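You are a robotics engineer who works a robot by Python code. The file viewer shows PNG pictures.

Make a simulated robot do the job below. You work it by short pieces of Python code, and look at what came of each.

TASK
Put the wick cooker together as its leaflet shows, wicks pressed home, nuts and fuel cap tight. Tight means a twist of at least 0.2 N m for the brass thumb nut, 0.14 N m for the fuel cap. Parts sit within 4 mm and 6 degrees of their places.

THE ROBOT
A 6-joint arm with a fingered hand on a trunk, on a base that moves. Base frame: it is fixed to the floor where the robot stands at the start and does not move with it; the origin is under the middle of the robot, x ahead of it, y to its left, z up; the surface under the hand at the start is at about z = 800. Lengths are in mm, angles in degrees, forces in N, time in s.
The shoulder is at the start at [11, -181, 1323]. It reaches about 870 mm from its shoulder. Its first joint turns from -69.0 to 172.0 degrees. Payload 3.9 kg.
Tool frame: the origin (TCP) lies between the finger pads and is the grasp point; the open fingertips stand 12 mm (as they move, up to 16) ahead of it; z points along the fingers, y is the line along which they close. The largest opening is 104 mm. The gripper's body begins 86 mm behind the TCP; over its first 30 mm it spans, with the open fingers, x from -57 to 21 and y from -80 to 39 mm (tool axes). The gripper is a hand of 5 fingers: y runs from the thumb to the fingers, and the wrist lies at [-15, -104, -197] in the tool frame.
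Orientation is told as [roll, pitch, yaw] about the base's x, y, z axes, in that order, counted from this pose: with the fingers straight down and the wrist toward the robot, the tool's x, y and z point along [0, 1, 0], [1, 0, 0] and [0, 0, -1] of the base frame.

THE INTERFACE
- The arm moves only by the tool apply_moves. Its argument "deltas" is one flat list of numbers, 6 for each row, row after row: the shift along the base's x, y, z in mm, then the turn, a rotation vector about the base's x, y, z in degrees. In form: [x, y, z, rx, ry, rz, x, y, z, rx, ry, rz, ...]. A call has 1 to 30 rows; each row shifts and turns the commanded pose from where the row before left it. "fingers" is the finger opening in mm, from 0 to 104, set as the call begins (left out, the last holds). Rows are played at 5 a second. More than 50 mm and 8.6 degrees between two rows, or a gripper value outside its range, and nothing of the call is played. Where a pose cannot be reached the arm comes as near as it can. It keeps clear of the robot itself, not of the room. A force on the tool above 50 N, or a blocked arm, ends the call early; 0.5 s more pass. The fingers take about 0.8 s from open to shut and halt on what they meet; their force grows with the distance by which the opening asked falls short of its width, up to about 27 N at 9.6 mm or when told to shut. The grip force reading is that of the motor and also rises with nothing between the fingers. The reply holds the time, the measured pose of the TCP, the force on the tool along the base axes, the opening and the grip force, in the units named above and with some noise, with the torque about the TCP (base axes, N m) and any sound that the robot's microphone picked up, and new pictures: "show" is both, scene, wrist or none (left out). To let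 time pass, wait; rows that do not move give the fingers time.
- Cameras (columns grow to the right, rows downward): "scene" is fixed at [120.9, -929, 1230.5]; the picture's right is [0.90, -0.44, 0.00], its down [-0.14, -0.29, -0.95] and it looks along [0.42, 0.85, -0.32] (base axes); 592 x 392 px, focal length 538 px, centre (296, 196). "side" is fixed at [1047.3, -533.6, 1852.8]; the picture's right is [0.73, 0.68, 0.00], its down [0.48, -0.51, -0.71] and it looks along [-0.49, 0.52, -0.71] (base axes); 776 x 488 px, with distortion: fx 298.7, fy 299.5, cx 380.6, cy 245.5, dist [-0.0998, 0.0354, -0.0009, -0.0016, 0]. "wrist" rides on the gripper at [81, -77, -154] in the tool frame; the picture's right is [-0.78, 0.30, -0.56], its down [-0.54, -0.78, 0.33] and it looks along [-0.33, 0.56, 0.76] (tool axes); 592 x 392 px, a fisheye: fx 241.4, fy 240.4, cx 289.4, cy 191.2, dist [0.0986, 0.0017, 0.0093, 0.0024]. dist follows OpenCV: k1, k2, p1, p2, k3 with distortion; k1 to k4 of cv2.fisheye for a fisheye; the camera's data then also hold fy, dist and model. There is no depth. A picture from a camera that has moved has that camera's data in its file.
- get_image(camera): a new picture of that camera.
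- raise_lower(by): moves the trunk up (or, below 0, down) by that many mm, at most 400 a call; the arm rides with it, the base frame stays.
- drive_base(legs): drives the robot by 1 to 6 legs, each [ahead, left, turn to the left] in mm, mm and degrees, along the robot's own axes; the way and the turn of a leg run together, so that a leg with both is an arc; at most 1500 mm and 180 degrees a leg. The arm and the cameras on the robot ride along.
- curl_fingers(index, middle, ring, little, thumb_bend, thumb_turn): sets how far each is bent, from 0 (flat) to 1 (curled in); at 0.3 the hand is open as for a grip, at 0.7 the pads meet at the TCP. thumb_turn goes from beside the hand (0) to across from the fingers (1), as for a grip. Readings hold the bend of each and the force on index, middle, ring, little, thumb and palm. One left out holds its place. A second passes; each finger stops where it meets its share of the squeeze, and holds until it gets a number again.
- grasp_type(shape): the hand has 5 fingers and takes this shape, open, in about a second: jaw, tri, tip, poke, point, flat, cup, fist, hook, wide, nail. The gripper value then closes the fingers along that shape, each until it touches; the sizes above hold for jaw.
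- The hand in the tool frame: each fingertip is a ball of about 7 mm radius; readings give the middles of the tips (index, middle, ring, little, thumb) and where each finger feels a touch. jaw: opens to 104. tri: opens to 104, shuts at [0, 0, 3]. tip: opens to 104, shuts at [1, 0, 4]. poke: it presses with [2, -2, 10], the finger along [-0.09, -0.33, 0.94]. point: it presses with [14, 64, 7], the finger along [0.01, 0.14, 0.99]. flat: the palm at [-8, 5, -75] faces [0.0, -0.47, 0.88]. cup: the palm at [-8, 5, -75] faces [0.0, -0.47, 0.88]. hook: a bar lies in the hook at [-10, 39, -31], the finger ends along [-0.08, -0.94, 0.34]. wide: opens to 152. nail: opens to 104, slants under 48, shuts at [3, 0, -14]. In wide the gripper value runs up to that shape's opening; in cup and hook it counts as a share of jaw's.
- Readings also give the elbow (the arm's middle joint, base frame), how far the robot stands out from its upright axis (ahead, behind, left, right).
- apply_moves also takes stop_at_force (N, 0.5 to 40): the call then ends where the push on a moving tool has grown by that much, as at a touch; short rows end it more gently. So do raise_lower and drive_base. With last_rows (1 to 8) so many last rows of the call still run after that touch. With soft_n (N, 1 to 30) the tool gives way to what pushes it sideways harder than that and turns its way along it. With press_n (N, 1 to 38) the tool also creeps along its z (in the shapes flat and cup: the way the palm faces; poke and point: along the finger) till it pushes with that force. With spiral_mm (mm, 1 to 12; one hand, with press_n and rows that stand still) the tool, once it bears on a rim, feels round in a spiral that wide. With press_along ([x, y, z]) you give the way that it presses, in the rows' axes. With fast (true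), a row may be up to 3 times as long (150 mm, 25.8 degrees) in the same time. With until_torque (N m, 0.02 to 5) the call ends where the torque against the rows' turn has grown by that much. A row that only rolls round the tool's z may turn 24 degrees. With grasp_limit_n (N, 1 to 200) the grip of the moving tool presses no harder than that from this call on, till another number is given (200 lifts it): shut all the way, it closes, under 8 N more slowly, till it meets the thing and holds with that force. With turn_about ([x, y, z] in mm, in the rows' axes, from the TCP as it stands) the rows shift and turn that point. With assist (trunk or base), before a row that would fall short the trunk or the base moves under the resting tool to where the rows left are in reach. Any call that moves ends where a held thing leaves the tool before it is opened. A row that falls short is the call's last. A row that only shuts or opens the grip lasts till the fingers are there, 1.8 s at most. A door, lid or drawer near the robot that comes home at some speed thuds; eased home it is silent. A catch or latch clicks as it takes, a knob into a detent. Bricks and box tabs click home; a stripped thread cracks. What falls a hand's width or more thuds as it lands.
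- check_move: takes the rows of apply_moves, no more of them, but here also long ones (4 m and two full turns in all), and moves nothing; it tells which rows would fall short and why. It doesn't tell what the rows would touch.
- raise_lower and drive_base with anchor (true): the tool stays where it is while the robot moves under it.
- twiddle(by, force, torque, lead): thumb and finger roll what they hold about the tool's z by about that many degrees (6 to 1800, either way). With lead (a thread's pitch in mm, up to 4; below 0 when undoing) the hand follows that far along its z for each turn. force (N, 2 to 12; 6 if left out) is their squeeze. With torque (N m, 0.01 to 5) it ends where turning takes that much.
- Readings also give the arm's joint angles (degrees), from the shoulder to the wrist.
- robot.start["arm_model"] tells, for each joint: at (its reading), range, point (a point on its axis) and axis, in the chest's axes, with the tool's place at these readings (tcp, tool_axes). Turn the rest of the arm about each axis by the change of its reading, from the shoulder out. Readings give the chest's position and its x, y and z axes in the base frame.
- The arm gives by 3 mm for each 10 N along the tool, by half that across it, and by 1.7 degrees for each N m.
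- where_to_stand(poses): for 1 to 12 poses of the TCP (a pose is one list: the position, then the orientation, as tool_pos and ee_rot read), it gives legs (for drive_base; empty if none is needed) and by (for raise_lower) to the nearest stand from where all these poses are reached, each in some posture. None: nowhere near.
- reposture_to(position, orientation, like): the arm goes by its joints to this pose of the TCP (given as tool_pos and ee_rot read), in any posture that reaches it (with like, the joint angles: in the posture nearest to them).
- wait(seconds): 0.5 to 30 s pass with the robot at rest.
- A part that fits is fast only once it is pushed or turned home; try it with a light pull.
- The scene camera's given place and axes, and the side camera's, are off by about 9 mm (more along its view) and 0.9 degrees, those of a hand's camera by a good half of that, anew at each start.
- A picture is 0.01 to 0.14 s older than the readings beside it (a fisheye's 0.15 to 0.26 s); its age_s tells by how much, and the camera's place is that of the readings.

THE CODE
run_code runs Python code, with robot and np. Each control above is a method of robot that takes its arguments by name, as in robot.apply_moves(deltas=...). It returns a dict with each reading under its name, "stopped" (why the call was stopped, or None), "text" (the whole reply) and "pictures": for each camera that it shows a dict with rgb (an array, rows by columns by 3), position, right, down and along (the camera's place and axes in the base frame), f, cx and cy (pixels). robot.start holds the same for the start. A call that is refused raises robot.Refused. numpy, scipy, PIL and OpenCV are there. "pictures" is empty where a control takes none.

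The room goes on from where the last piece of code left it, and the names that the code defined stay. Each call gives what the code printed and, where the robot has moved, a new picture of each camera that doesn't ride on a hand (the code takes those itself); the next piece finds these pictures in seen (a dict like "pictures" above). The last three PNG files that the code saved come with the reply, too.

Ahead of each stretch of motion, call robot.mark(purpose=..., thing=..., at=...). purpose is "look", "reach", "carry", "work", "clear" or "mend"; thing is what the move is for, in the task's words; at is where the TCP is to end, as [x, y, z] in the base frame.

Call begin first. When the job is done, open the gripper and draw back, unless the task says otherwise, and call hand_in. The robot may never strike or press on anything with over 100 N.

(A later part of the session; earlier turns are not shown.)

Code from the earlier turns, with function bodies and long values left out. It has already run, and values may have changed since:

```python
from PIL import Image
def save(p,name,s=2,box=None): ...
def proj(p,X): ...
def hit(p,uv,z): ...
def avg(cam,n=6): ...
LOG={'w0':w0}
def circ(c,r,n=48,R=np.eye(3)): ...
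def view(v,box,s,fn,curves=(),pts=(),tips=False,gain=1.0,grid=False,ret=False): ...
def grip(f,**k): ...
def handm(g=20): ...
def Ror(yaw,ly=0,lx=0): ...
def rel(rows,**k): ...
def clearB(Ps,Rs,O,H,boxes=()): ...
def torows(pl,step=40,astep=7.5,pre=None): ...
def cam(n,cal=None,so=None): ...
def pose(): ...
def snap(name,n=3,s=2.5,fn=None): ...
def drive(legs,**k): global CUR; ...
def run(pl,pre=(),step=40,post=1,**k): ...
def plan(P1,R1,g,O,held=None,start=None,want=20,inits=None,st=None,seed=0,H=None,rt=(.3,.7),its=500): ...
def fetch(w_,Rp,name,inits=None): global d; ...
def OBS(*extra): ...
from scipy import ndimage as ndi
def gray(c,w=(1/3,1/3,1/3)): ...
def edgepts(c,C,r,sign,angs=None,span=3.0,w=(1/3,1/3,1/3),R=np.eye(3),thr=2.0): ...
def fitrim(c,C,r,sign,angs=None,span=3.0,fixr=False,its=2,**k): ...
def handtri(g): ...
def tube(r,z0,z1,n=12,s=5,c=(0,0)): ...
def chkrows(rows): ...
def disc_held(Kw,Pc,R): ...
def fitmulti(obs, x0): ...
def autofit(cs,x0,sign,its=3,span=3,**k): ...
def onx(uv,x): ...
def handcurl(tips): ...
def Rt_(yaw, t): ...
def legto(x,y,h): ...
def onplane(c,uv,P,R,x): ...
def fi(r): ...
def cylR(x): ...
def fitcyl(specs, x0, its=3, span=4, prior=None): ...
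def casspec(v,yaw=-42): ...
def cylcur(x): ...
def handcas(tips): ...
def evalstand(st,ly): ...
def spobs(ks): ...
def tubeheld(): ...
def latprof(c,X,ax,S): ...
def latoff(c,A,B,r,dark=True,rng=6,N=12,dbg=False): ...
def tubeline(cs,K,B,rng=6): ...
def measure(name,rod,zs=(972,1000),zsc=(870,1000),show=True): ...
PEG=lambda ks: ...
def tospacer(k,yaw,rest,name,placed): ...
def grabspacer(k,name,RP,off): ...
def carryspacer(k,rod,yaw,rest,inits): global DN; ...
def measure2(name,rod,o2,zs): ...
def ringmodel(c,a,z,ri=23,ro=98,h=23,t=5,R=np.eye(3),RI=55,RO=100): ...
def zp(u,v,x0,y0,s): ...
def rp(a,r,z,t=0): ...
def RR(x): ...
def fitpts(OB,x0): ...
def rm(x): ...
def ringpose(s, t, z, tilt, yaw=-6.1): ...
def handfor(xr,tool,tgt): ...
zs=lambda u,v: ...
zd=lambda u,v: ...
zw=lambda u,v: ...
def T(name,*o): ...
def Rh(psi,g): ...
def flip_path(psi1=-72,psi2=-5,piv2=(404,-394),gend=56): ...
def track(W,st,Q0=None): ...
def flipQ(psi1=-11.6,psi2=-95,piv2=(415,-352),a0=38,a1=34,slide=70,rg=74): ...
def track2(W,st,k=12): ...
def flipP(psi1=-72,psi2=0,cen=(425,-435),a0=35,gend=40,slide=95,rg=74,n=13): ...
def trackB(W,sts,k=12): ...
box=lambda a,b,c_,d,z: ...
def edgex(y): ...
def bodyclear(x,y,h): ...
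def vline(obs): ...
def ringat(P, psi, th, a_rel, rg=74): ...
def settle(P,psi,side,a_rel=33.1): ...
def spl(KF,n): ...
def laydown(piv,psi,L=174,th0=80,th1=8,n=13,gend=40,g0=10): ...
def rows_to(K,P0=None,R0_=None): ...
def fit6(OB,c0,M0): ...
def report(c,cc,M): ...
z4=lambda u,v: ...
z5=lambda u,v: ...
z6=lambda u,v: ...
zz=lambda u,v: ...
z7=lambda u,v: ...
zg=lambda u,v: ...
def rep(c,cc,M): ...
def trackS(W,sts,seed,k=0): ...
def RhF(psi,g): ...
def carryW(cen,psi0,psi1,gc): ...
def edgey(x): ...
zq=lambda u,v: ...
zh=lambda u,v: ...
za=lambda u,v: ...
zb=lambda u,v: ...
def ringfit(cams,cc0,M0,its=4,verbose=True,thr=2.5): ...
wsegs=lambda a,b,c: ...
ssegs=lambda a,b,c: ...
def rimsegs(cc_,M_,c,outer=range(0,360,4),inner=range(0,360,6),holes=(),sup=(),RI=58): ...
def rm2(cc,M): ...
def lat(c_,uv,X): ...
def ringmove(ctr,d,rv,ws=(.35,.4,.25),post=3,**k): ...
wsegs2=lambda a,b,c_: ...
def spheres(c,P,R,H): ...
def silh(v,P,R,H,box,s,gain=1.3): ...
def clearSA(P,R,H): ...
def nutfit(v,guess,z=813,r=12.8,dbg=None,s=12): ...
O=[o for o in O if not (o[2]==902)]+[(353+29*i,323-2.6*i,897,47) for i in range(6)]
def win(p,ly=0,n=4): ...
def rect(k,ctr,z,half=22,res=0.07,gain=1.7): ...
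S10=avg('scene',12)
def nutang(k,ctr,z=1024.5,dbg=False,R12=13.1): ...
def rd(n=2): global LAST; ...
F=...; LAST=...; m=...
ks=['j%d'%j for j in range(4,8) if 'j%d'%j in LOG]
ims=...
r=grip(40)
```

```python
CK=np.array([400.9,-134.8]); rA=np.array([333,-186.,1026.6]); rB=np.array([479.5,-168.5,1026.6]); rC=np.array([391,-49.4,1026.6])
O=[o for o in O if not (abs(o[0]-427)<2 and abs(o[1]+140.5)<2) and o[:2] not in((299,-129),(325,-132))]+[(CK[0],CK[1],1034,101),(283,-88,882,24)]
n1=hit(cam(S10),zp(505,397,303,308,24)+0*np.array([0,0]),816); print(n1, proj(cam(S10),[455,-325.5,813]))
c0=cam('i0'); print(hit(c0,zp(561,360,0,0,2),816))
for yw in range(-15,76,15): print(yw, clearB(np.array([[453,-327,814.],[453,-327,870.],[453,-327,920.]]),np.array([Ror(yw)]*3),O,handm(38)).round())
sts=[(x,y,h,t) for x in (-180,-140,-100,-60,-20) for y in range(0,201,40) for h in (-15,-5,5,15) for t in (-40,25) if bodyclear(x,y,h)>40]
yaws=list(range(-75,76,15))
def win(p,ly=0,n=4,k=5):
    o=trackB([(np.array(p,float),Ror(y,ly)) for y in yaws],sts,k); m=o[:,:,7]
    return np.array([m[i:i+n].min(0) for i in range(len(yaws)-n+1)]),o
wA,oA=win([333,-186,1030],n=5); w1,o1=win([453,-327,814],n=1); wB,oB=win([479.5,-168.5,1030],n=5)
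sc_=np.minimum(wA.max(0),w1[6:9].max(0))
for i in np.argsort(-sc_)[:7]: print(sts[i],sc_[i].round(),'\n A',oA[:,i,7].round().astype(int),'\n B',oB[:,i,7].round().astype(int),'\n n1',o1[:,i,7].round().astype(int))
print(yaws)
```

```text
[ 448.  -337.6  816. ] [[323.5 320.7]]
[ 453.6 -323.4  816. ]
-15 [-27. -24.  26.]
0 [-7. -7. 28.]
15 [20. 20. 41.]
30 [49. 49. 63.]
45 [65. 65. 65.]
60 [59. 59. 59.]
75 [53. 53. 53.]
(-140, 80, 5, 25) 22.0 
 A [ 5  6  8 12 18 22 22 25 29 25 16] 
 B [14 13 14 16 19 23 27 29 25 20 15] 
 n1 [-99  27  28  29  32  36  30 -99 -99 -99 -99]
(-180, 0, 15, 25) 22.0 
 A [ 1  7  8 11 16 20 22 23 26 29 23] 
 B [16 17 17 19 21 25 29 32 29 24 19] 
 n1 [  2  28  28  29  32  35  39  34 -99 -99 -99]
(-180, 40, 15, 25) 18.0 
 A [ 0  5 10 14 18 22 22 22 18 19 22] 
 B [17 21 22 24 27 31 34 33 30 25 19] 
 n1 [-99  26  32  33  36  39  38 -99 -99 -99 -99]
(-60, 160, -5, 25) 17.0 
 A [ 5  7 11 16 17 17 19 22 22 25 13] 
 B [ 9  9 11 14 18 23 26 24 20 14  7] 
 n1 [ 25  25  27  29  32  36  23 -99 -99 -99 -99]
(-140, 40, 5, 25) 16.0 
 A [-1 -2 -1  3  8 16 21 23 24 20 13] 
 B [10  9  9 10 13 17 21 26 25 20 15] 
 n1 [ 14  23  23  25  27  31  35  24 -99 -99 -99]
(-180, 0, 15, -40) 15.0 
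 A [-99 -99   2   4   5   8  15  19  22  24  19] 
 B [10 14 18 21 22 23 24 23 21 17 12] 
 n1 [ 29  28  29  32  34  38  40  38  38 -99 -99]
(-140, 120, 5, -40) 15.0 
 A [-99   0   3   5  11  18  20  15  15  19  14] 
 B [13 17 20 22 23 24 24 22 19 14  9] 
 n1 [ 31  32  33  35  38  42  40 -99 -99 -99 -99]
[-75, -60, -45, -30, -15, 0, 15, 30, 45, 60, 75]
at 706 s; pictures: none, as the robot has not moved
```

```python
sts=[(x,y,h,t) for x in (-140,-110,-80,-50,-20,10,45) for y in range(20,201,30) for h in (-15,-5,5,15,25) for t in (-35,25) if bodyclear(x,y,h)>28 and np.hypot(x+240,y+185)>325]
print(len(sts))
yaws=[-60,-40,-20,0,12,24,40,55,70]
wA,oA=win([333,-186,1030],n=5,k=3); w1,o1=win([453.6,-324,814],n=1,k=3); wB,oB=win([479.5,-168.5,1030],n=5,k=3)
for nm,w in (('A',wA),('B',wB)):
    sc_=np.minimum(w.max(0),w1[5])
    print('==',nm)
    for i in np.argsort(-sc_)[:5]: print(sts[i],sc_[i].round(),'\n A',oA[:,i,7].round().astype(int),'\n B',oB[:,i,7].round().astype(int),'\n n1',o1[:,i,7].round().astype(int),o1[5,i,:7].round())
print(yaws)
```

```text
330
== A
(-80, 110, -5, 25) 18.0 
 A [-4  0  8 18 19 20 24 19 11] 
 B [ 3  5  8 14 18 22 21 16 11] 
 n1 [ 20  22  25  30  33  24 -99 -99 -99] [ 45.  22.   0.  26.  50. -53. -65.]
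(-50, 140, -5, 25) 15.0 
 A [ 2  8 15 13 15 17 22 25 18] 
 B [ 5  8 13 19 23 24 20 15  8] 
 n1 [ 22  24  28  33  36  34 -99 -99 -99] [ 38.  26.   0.  36.  54. -57. -63.]
(-80, 140, -5, -35) 14.0 
 A [ 4  5  6 14 16 19 24 18  9] 
 B [ 8 11 15 20 19 18 15 10  5] 
 n1 [ 24  26  30  35  38  41 -99 -99 -99] [ 40.  26.   0.  44.  49. -64. -55.]
(-50, 110, -5, 25) 13.0 
 A [-6 -1  8 12 13 14 19 24 16] 
 B [ 1  3  7 14 18 22 19 14  8] 
 n1 [ 19  21  25  30  33  36 -99 -99 -99] [ 31.  24.   0.  49.  50. -58. -55.]
(10, 170, -15, 25) 12.0 
 A [-5  2 13 12 13 16 21 20  9] 
 B [-3 -1  5 12 16 18 14  9  2] 
 n1 [ 17  20  24  29  33  33 -99 -99 -99] [ 41.  21.   0.  35.  52. -61. -69.]
== B
(-20, 140, 5, 25) 27.0 
 A [-46 -22 -99 -99 -99 -99 -99 -99 -99] 
 B [11 16 21 29 30 31 28 27 18] 
 n1 [ 29  32  36  34  32  31  31 -99 -99] [ 10.  41.   0.  64.  68. -52. -47.]
(-80, 140, 5, 25) 26.0 
 A [-63 -46 -28 -99 -99 -99 -99 -14   4] 
 B [17 21 26 29 31 31 28 22 13] 
 n1 [ 30  32  36  40  38  36 -99 -99 -99] [ 32.  35.   0.  38.  62. -55. -60.]
(-50, 170, 5, 25) 26.0 
 A [-44 -20 -99 -99 -99 -99 -99 -99 -99] 
 B [14 20 26 32 34 31 30 24 15] 
 n1 [ 32  35  39  35  33  33 -99 -99 -99] [ 27.  39.   0.  41.  68. -55. -62.]
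(-20, 110, 5, 25) 24.0 
 A [  4   6   1 -99 -99 -99 -99 -99 -99] 
 B [10 13 20 24 28 30 30 25 17] 
 n1 [ 25  28  32  37  34  33  33  34 -99] [  7.  39.   0.  71.  63. -52. -40.]
(10, 200, -5, 25) 24.0 
 A [-47 -26 -99 -99 -99 -99 -99 -99  -3] 
 B [13 18 24 27 29 29 24 17  8] 
 n1 [ 28  31  35  39  38  38 -99 -99 -99] [ 31.  34.   0.  40.  64. -60. -68.]
[-60, -40, -20, 0, 12, 24, 40, 55, 70]
at 706 s; pictures: none, as the robot has not moved
```

```python
robot.mark(purpose='clear',thing='brass thumb nut',at=[398,-52,1085])
tgt=(-62,128,-5)
r=rel([[-1,-1,10],[0,0,22,0,0,3],[4,-4,20,0,0,5],[4,-4,8,0,0,3]])
robot.mark(purpose='reach',thing='brass thumb nut',at=[454,-324,814])
r=drive([legto(*tgt)])
snap('j9',fn='a.png',s=2)
R1=Ror(22); pl=plan([453.6,-323.8,862],R1,40,O,inits=[([430,-300,1090],[455,-335,980])],want=35)
rows=torows(pl,38); print(chkrows(rows)); print(np.round(np.cumsum(rows,0)[:,:3]+pose()[0]))
```

```text
t 707.2 P [398.8, -57.7, 1084.6] rpy [0.0, -0.1, -12.0] F [0.0, -0.1, -0.5] M [-0.03, -0.01, 0.01] gap 40.2 gf 0.1 heard None stop 
t 709.0 P [386.6, -216.2, 1082.9] rpy [0.0, -0.1, -21.9] F [-1.5, -0.2, -0.2] M [-0.03, -0.01, 0.01] gap 40.2 gf 0.1 heard None stop 
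(-64.6, 131.7, -4.6, 25.09999999999991)
plan: length 280 shortfall 0.0 reach margin 12 zmax 1085 [38 40 39 36 35 38 47 51 54 58 44 39]
every row is in reach
[[ 384. -234. 1084.]
 [ 391. -258. 1070.]
 [ 398. -275. 1051.]
 [ 406. -289. 1027.]
 [ 416. -300.  997.]
 [ 426. -308.  964.]
 [ 437. -314.  931.]
 [ 447. -319.  898.]
 [ 452. -322.  874.]
 [ 454. -324.  862.]]
at 709 s; pictures: scene, side, a.png
```

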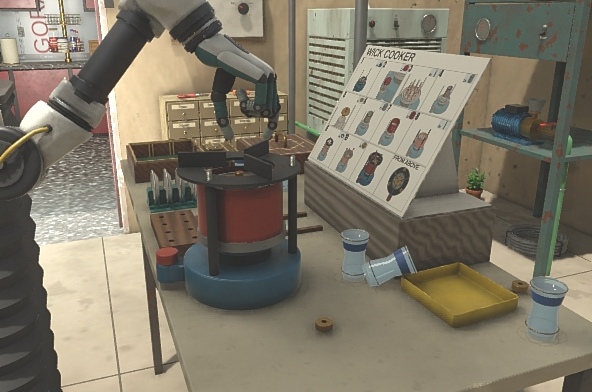

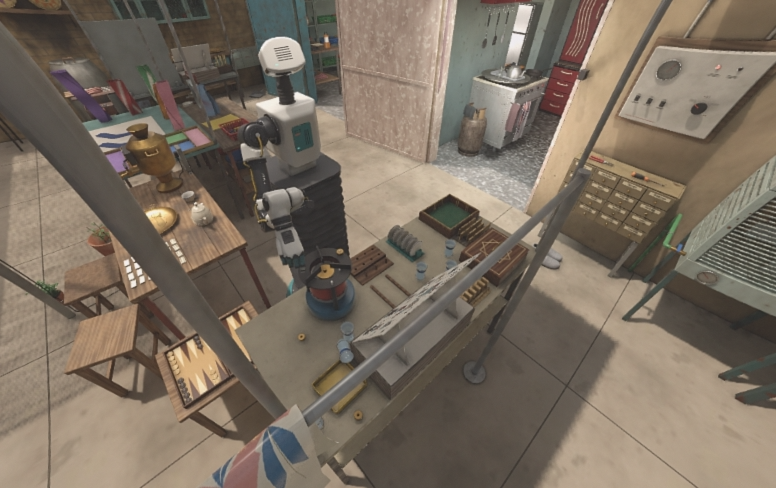

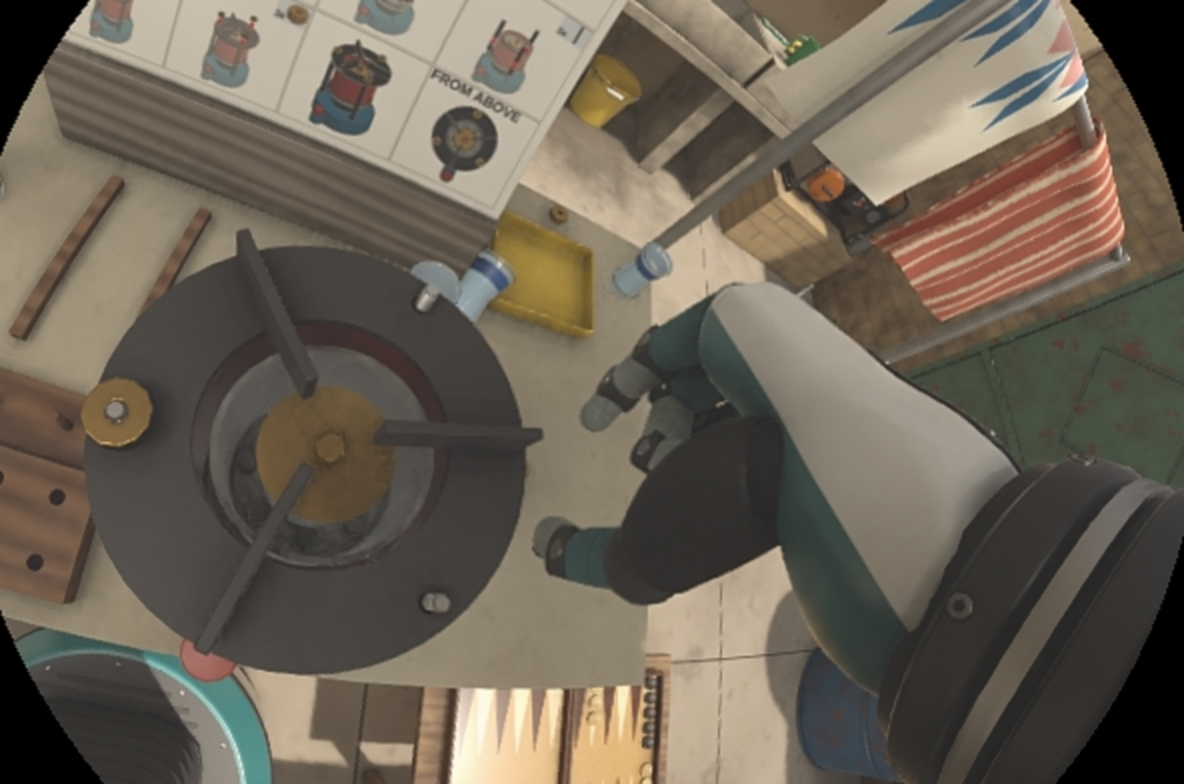

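```python
c9=cam('j9')
Image.fromarray(rect('j9',CK,1010,half=115,res=0.23,gain=1.6)).save('b.png')
u=proj(c9,rA)[0]; view('j9',(u[0]-20,u[1]-20,u[0]+20,u[1]+20),16,'c.png',gain=1.6,curves=[circ(rA,3)]); print(int(u[0]-20),int(u[1]-20))
r=run(pl,post=1,step=38); fi(r)
snap('j10',fn='a.png',s=2)
```

```text
203 281
t 712.0 P [452.7, -324.9, 863.4] rpy [0.1, -0.1, 22.0] F [-0.3, 0.4, -0.5] M [0.03, -0.01, -0.03] gap 40.2 gf 0.0 heard None stop 
  tips [[0.4, 27.2, 3.4], [-9.1, -3.6, -47.6], [-24.7, -7.5, -56.2], [-36.1, -9.0, -62.6], [-1.1, -28.1, 2.9]] 
  f [0.0, 0.0, 0.0, 0.1, 0.0, 0.0] touch None bend [0.54, 0.93, 0.95, 0.96, 0.54, 1.0] meanF None
at 712 s; pictures: scene, side, b.png, c.png, a.png
```

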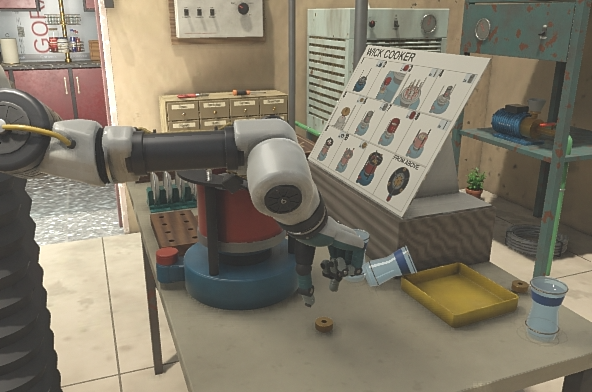

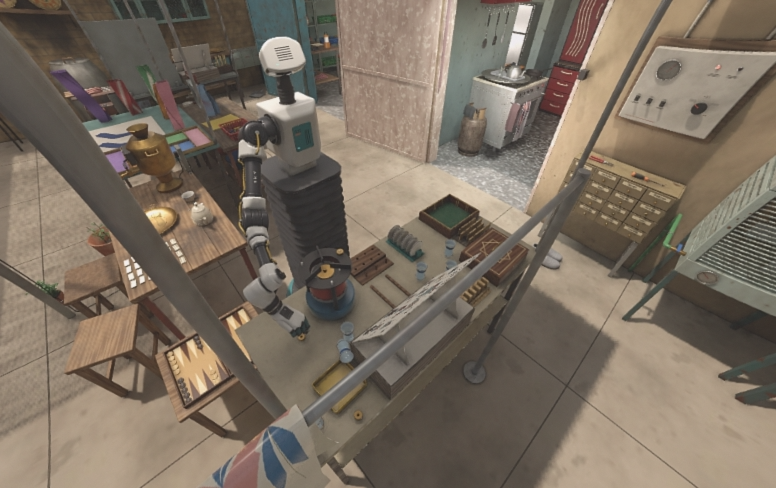

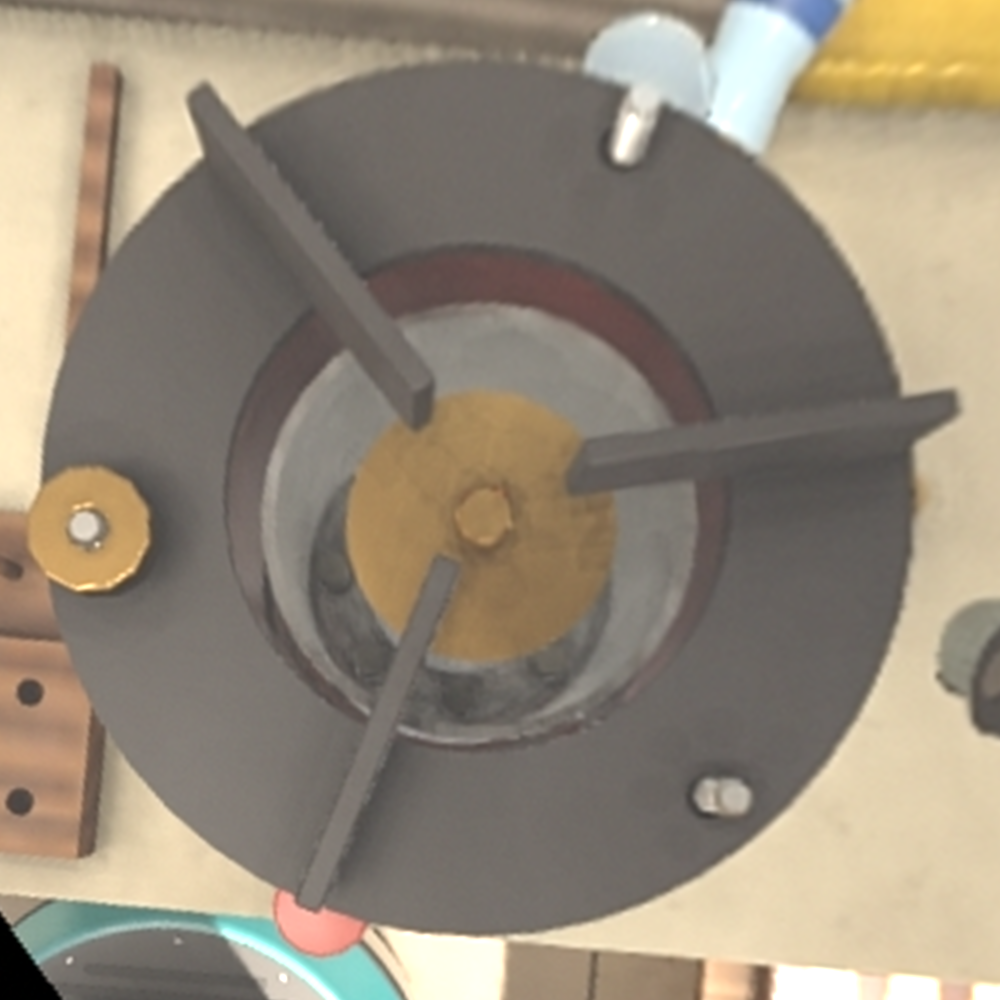

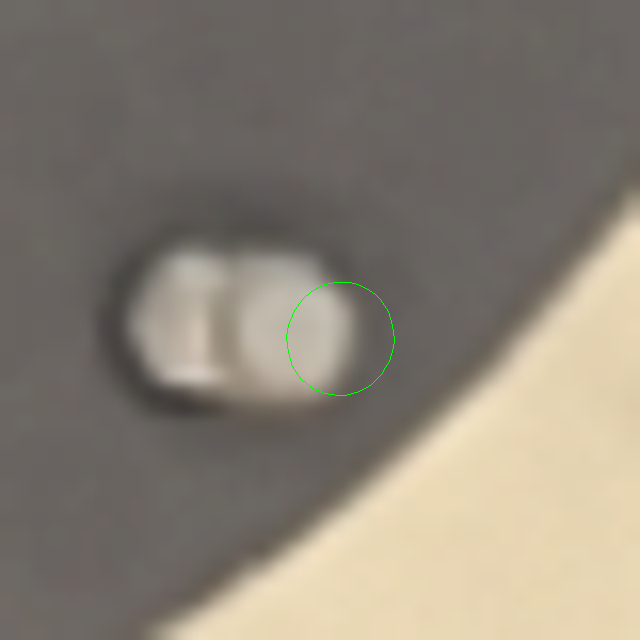

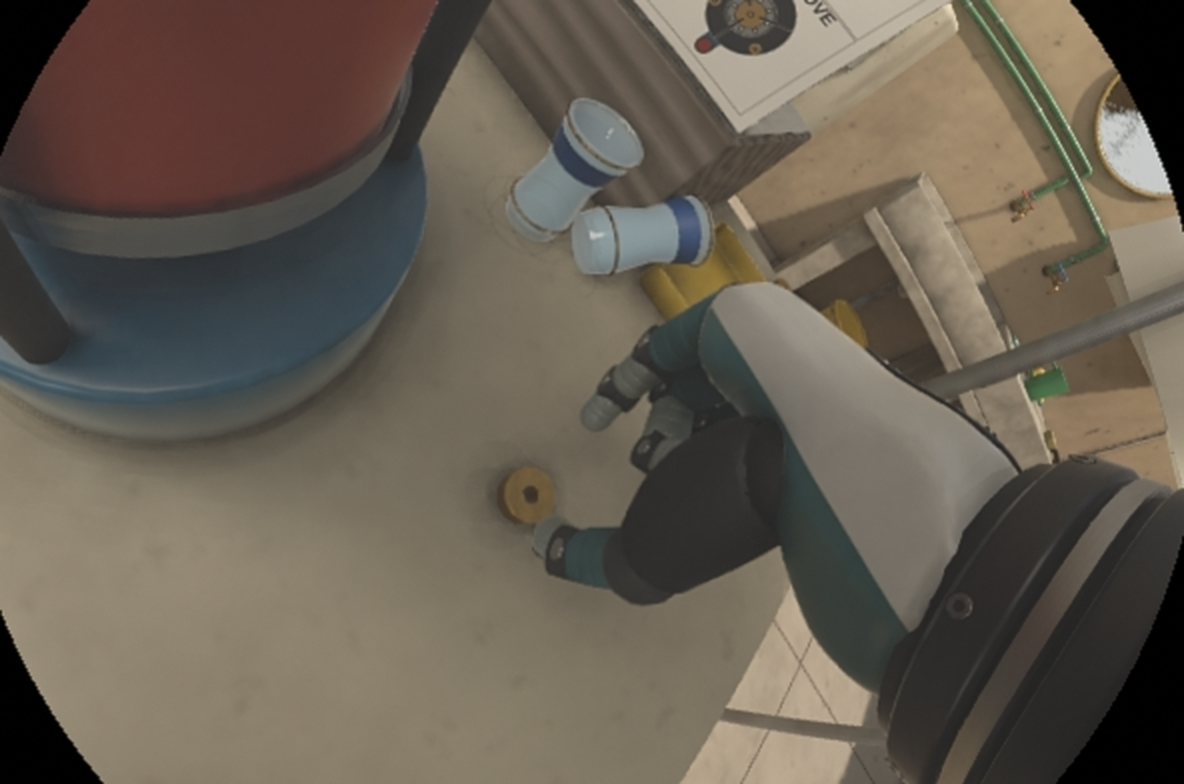

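```python
uA9=zp(290,328,203,281,16); print(hit(c9,uA9,1026.6))
c10=cam('j10'); view('j10',(240,222,290,272),16,'a.png',gain=1.6)
def holepx(k,uv0,rad=6):
    img=cam(k)['rgb'].astype(float); ch=img[...,0]; u0,v0=uv0
    for it in range(3):
        g=np.arange(-rad,rad+.01,0.25); XX,YY=np.meshgrid(g,g); v=ndi.map_coordinates(ch,[v0+YY,u0+XX],order=3); m=np.hypot(XX,YY)<rad
        hi=np.median(v[m&(np.hypot(XX,YY)>rad-1)]); lo=v[m].min(); w_=np.clip(((hi+lo)/2-v)/(0.2*(hi-lo))+.5,0,1)*m
        u0+=(w_*XX).sum()/w_.sum(); v0+=(w_*YY).sum()/w_.sum()
    return np.array([u0,v0])
u10=holepx('j10',(265,247)); print(u10)
for z in (814,816,818): print(hit(c10,u10,z).round(1))
S11=avg('scene',12); s11=cam(S11)
X=T('nut1',(c10,u10),(s11,zp(505,397,303,305,24)))
print(c10['tool'][0],pose()[0])
P,R=c10['tool']
view(S11,(290,270,360,340),14,'b.png',gain=1.3,pts=[P+R@np.array(t) for t in (LAST['fingertips'][0],LAST['fingertips'][4])]+[hit(c10,u10,816)])
```

```text
[ 333.5 -183.1 1026.6]
[265.  246.8]
[ 453.9 -329.4  814. ]
[ 452.9 -328.9  816. ]
[ 451.8 -328.4  818. ]
nut1 [ 453.1 -329.   815. ] [[-0.2, 0.1], [0.1, -0.1]]
[ 452.7 -324.4  862.7] [ 452.7 -324.9  863.4]
at 712 s; pictures: a.png, b.png
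```

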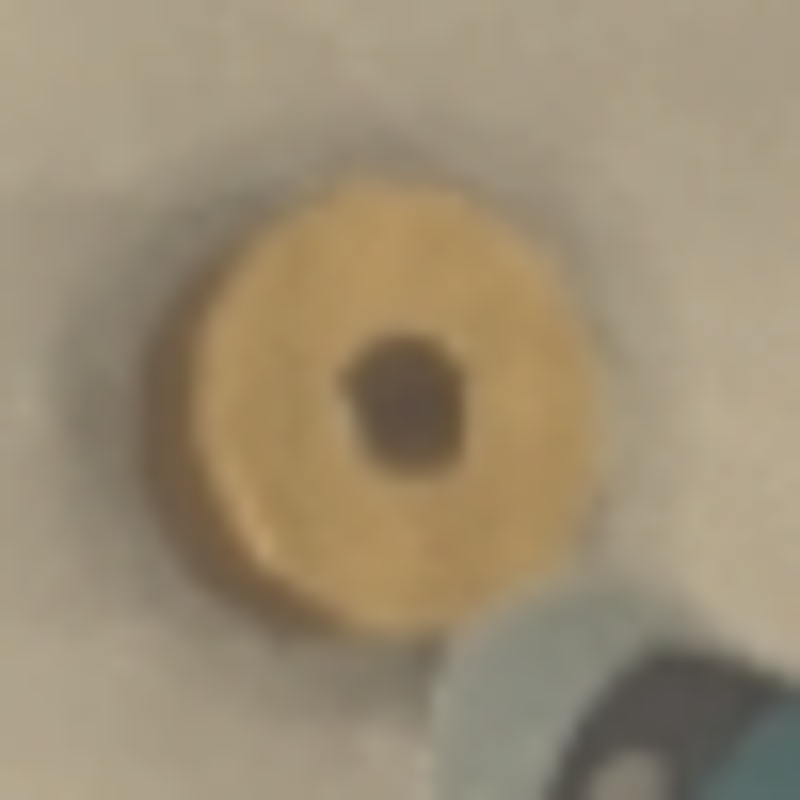

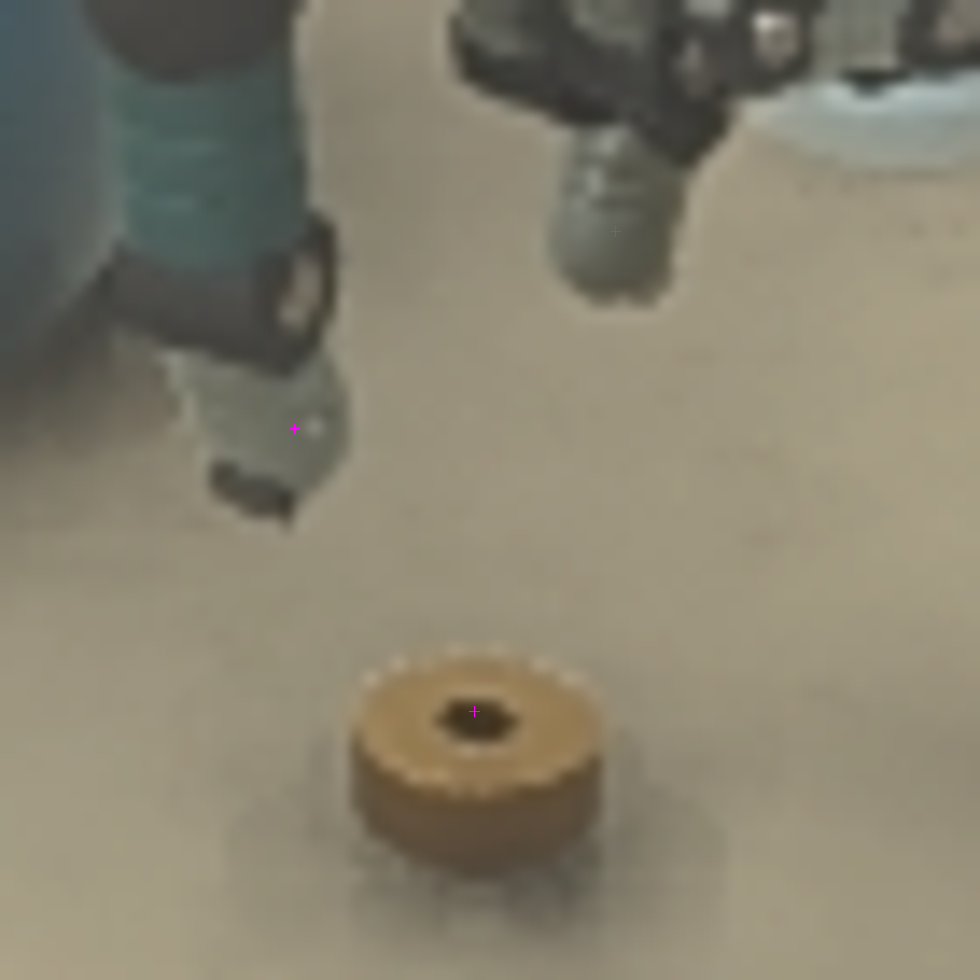

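```python
P=0.5*(pose()[0]+c10['tool'][0]); d=np.array([453.7,-328.7,813.9])-P; print(d)
r=rel([d*[.4,.4,.3],d*[.4,.4,.3],d*[.2,.2,.25],d*[0,0,.15]],stop_at_force=4,fingers=36); fi(r)
snap('j11'); c=cam('j11'); P,R=c['tool']; u=holepx('j11',(291,234)); 
for z in (814.5,815.5): h=hit(c,u,z); print(h.round(1),(R.T@(h-P)).round(1))
view('j11',(250,190,330,290),10,'a.png',tips=True,gain=1.8)
```

```text
[  1.   -4.1 -49.2]
t 714.6 P [453.0, -326.9, 813.0] rpy [0.1, -0.1, 22.0] F [0.6, -0.4, 0.1] M [0.02, -0.01, -0.02] gap 36.3 gf 0.2 heard None stop 
  tips [[0.0, 23.8, 4.2], [-8.3, -3.8, -47.0], [-24.9, -6.7, -54.9], [-36.3, -8.3, -61.9], [-0.6, -26.5, 3.2]] 
  f [0.1, 0.0, 0.0, 0.1, 0.0, 0.1] touch None bend [0.56, 0.93, 0.95, 0.96, 0.55, 1.0] meanF None
[ 453.1 -328.9  814.5] [-1.  -1.5 -1.7]
[ 452.4 -328.6  815.5] [-0.5 -2.1 -2.7]
at 715 s; pictures: scene, side, a.png
```

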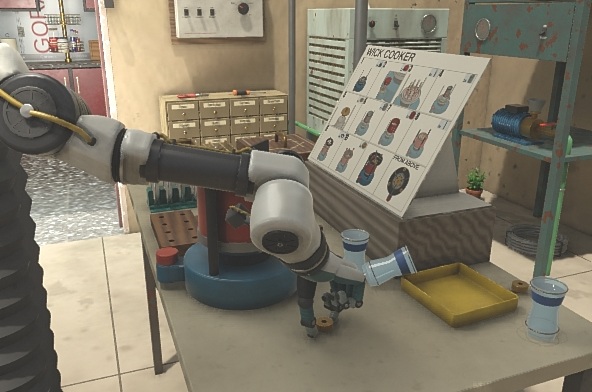

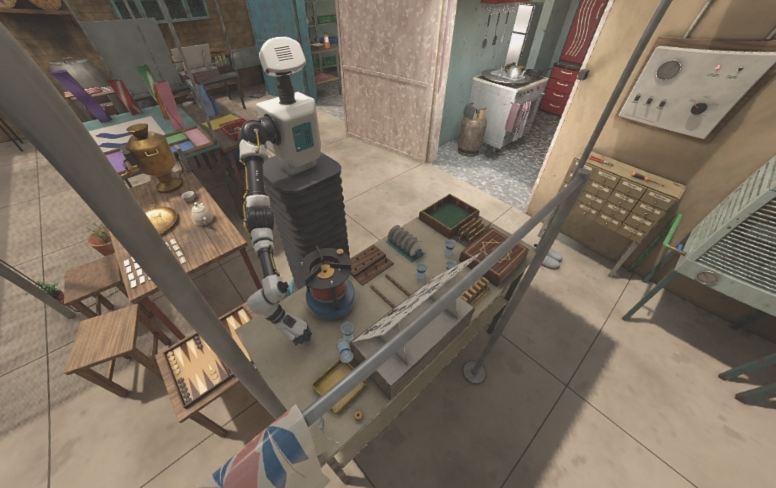

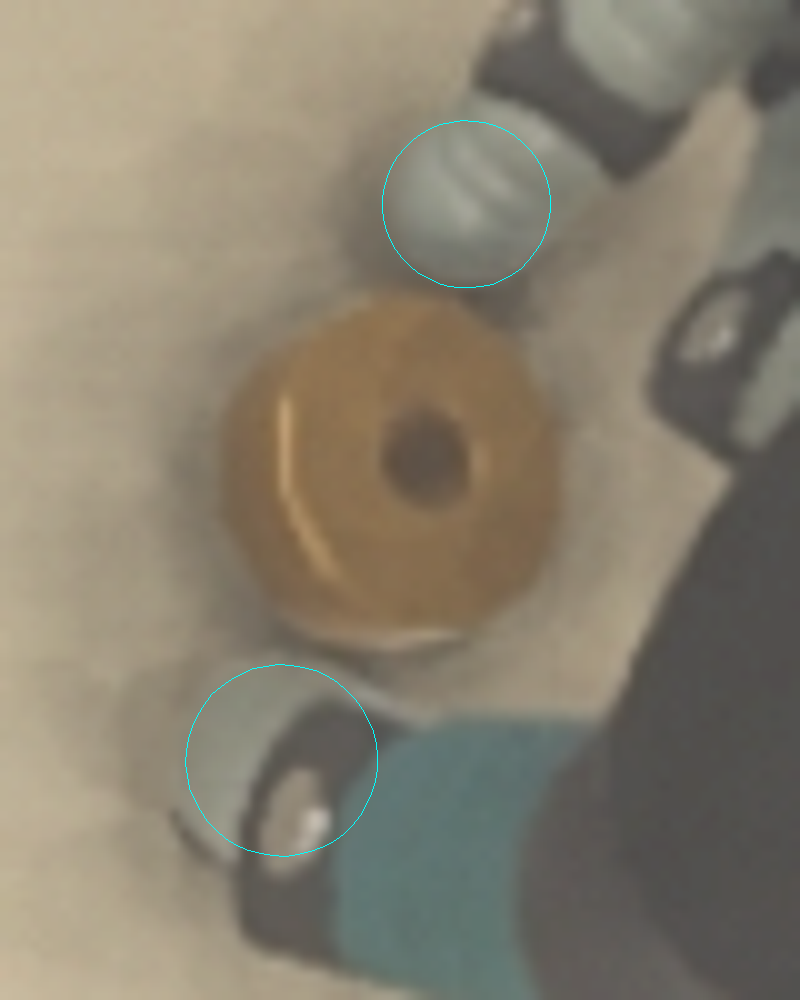

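```python
r=rel([[0,-0.4,0.6]]+[[0,0,0]]*4,fingers=0,grasp_limit_n=10); fi(r)
P,R=pose(); rA=np.array([333.5,-183.1,1026.6])
NT=np.array([0,-0.9,-1.9]); NB=NT+[0,0,14.3]
RA=Ror(32); PA1=rA+[0,0,22]-RA@NB
pre=[[0,0,6],[0,0,18]]
pl=plan(PA1,RA,24,O,start=(P+np.sum(pre,0),R),inits=[([440,-325,1000],[360,-260,1100])],want=32)
rows=[p+[0,0,0] for p in pre]+list(torows(pl,38)); print(chkrows(rows)); print(np.round(np.cumsum(rows,0)[:,:3]+P))
if pl['ok'] and r['gripper_force']>3:
    robot.mark(purpose='carry',thing='brass thumb nut',at=[334,-183,1027])
    r=run(pl,pre=pre,post=2,step=38); fi(r)
    snap('j12'); S12=avg('scene',16); P,R=cam('j12')['tool']; nt=P+R@NT
    view('j12',(235,200,325,280),11,'a.png',gain=1.5,curves=[circ(rA,3),circ(nt,13),circ(nt,4.3),circ(nt-[0,0,9.5],13)])
    u=proj(cam(S12),rA+[0,0,14])[0]; bx=(int(u[0]-22),int(u[1]-28),int(u[0]+22),int(u[1]+22)); print(bx)
    view(S12,bx,20,'b.png',gain=1.3,curves=[circ(rA,4),circ(rA-[0,0,16],4),circ(nt,13),circ(nt-[0,0,9.5],13),circ(nt-[0,0,14],7)])
```

```text
t 716.8 P [453.5, -327.7, 813.6] rpy [0.1, -0.1, 22.0] F [-0.2, -0.7, -0.4] M [-0.02, 0.0, 0.03] gap 22.8 gf 10.0 heard None stop 
  tips [[1.2, 16.0, 4.5], [-7.6, -2.7, -56.3], [-25.5, -5.9, -64.0], [-36.9, -6.3, -69.6], [-0.2, -18.9, 3.4]] 
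  f [8.2, 0.0, 0.0, 0.1, 8.3, 0.0] touch [[2.3, 12.3, 3.9], None, None, None, [-0.4, -14.4, 3.3]] bend [0.63, 1.0, 1.0, 1.0, 0.61, 1.0] meanF [-0.12, 0.01, -0.06]
plan: length 358 shortfall 0.0 reach margin 9 zmax 1079 [34 33 47 49 42 36 33 32 33 34 32 23]
every row is in reach
[[ 454. -328.  820.]
 [ 454. -328.  838.]
 [ 446. -324.  856.]
 [ 432. -319.  890.]
 [ 417. -315.  924.]
 [ 401. -311.  958.]
 [ 384. -305.  990.]
 [ 367. -295. 1022.]
 [ 351. -279. 1051.]
 [ 337. -254. 1074.]
 [ 333. -218. 1078.]
 [ 334. -194. 1068.]
 [ 334. -183. 1061.]]
t 720.6 P [334.2, -183.0, 1060.2] rpy [-0.2, 0.2, 32.0] F [0.9, 0.1, -0.2] M [0.02, 0.0, -0.04] gap 22.4 gf 10.4 heard None stop 
  tips [[1.2, 16.0, 4.5], [-7.9, -2.5, -57.7], [-24.7, -5.2, -64.8], [-36.7, -5.5, -71.7], [-0.2, -18.9, 3.4]] 
  f [8.2, 0.0, 0.0, 0.1, 8.2, 0.1] touch [[1.4, 12.0, 3.8], None, None, None, [0.6, -13.4, 3.1]] bend [0.63, 1.0, 1.0, 1.0, 0.61, 1.0] meanF [0.08, 0.05, -0.26]
(185, 131, 229, 181)
at 721 s; pictures: scene, side, a.png, b.png
```

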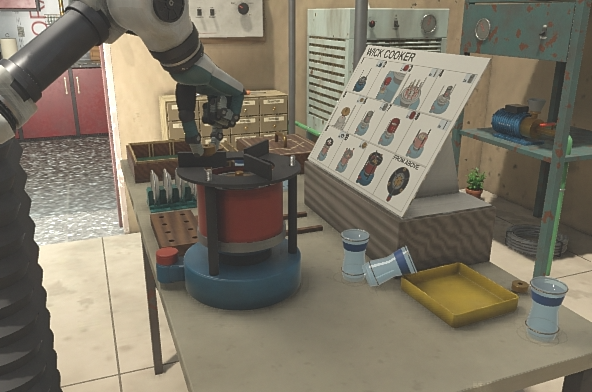

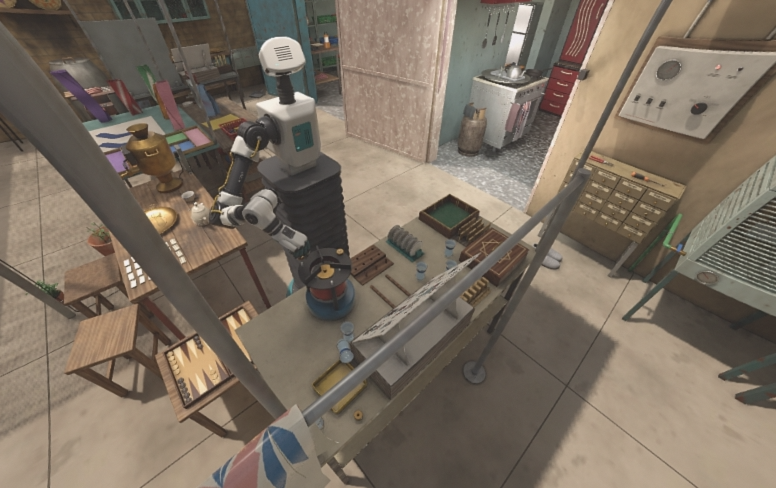

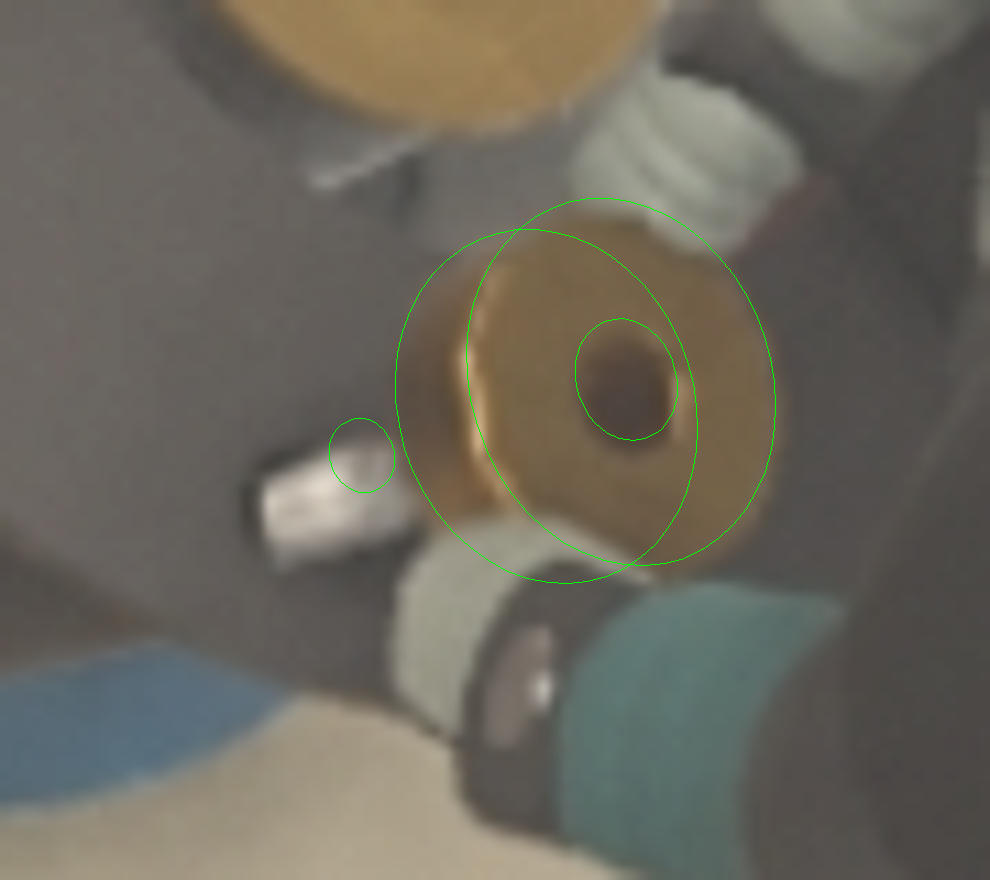

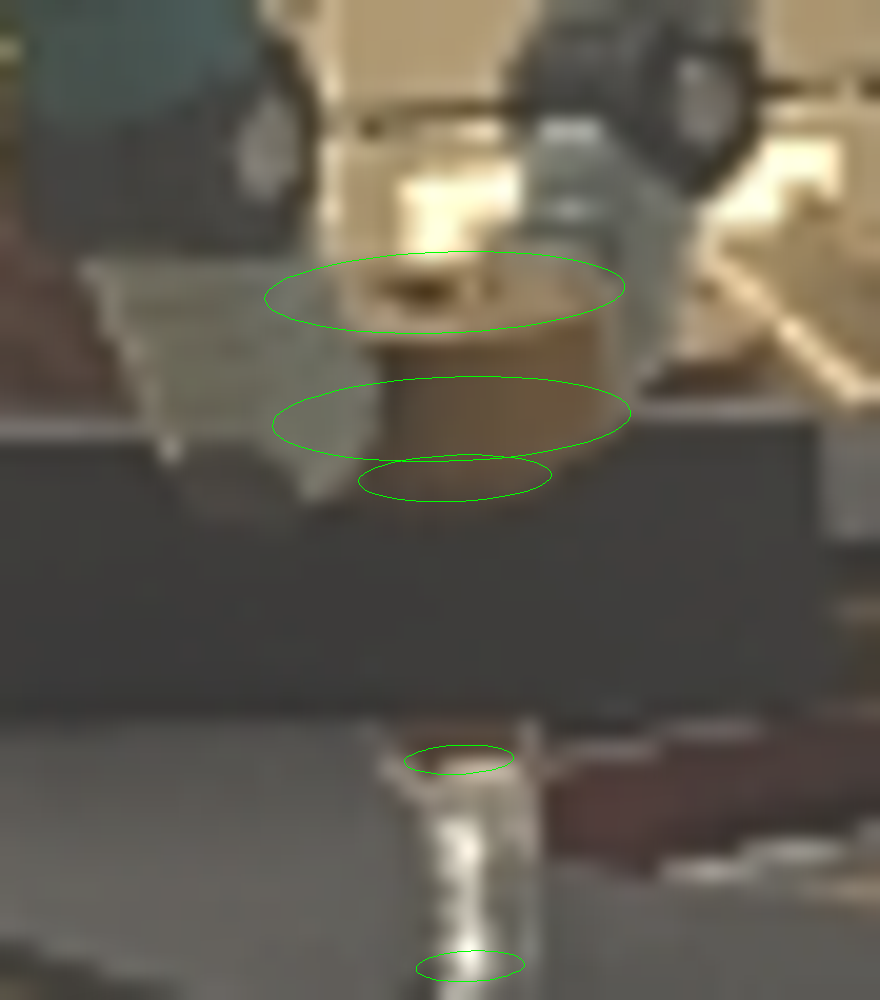

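```python
c12=cam('j12'); s12=cam(S12)
view('j12',(252,228,284,260),28,'a.png',gain=1.5,pts=[hit(c12,zp(385,482,235,200,11),1026.6)])
view(S12,(196,160,220,190),30,'b.png',gain=1.3)
Xn=T('nut top',(c12,zp(627,393,235,200,11)),(s12,zp(430,294,185,131,20)))
Xr=T('rod top',(c12,zp(385,482,235,200,11)),(s12,zp(470,778,185,131,20)))
P,R=c12['tool']; print('nut in tool',(R.T@(Xn-P)).round(1),'tool',P.round(1),'d',(Xr-Xn).round(1))
print(hit(c12,zp(627,393,235,200,11),P[2]+1.9).round(1),hit(c12,zp(385,482,235,200,11),1026.3).round(1))
```

```text
nut top [ 332.9 -184.7 1062.6] [[-0.3, 0.2], [0.1, -0.1]]
rod top [ 333.8 -185.9 1026.2] [[-0.5, 0.2], [0.2, -0.2]]
nut in tool [ 0.1 -2.2 -2.2] tool [ 334.8 -183.6 1060.3] d [  0.9  -1.2 -36.4]
[ 333.5 -184.8 1062.2] [ 334.3 -186.  1026.3]
at 721 s; pictures: a.png, b.png
```

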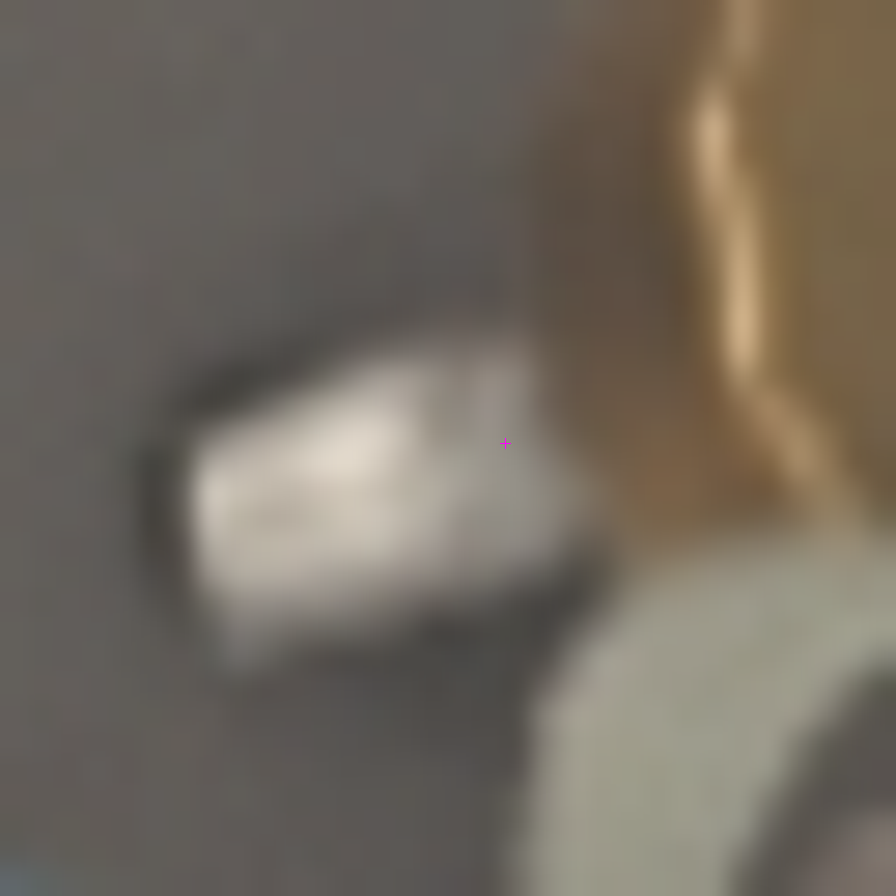

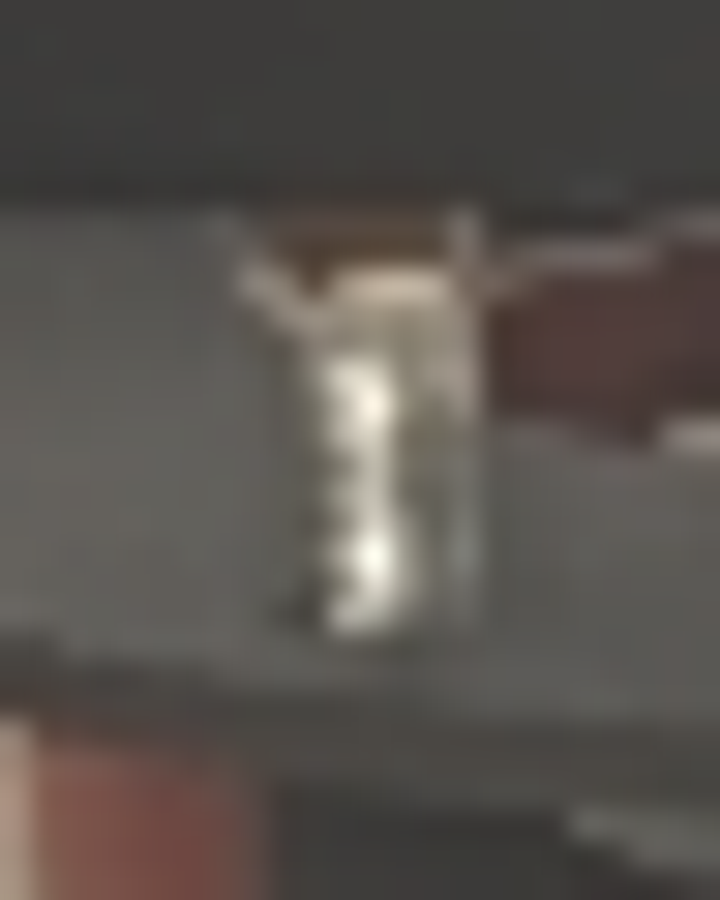

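```python
r=rel([[1.3,-1.5,-8],[0,0,-7],[0,0,-4]]+[[0,0,-1.6]]*11,stop_at_force=3.5); fi(r); print(r['stopped'])
snap('j13'); S8=avg('scene',12); P,R=cam('j13')['tool']; nt=P+R@NT
view('j13',(235,200,325,280),11,'a.png',gain=1.5,curves=[circ(Xr,3)])
view(S8,(185,145,229,190),20,'b.png',gain=1.3,curves=[circ(Xr,4),circ(nt,13),circ(nt-[0,0,9.5],13),circ(nt-[0,0,14],7)])
```

```text
t 723.0 P [334.5, -185.5, 1037.7] rpy [-0.2, 0.2, 32.0] F [-1.0, -0.2, -0.3] M [0.01, 0.02, -0.01] gap 20.8 gf 10.0 heard None stop stopped in row 8: the force on the tool changed by as much as was aske
  tips [[0.2, 16.9, 3.9], [-7.9, -2.5, -57.7], [-24.7, -5.2, -64.8], [-36.7, -5.5, -71.7], [1.7, -17.9, 2.0]] 
  f [7.8, 0.0, 0.0, 0.0, 8.5, 0.0] touch [[1.2, 12.3, 3.8], None, None, None, [-0.8, -13.0, 3.3]] bend [0.62, 1.0, 1.0, 1.0, 0.61, 1.0] meanF None
stopped in row 8: the force on the tool changed by as much as was asked; the commanded pose now lies on the row's line, as far along as the tool got
at 723 s; pictures: scene, side, a.png, b.png
```

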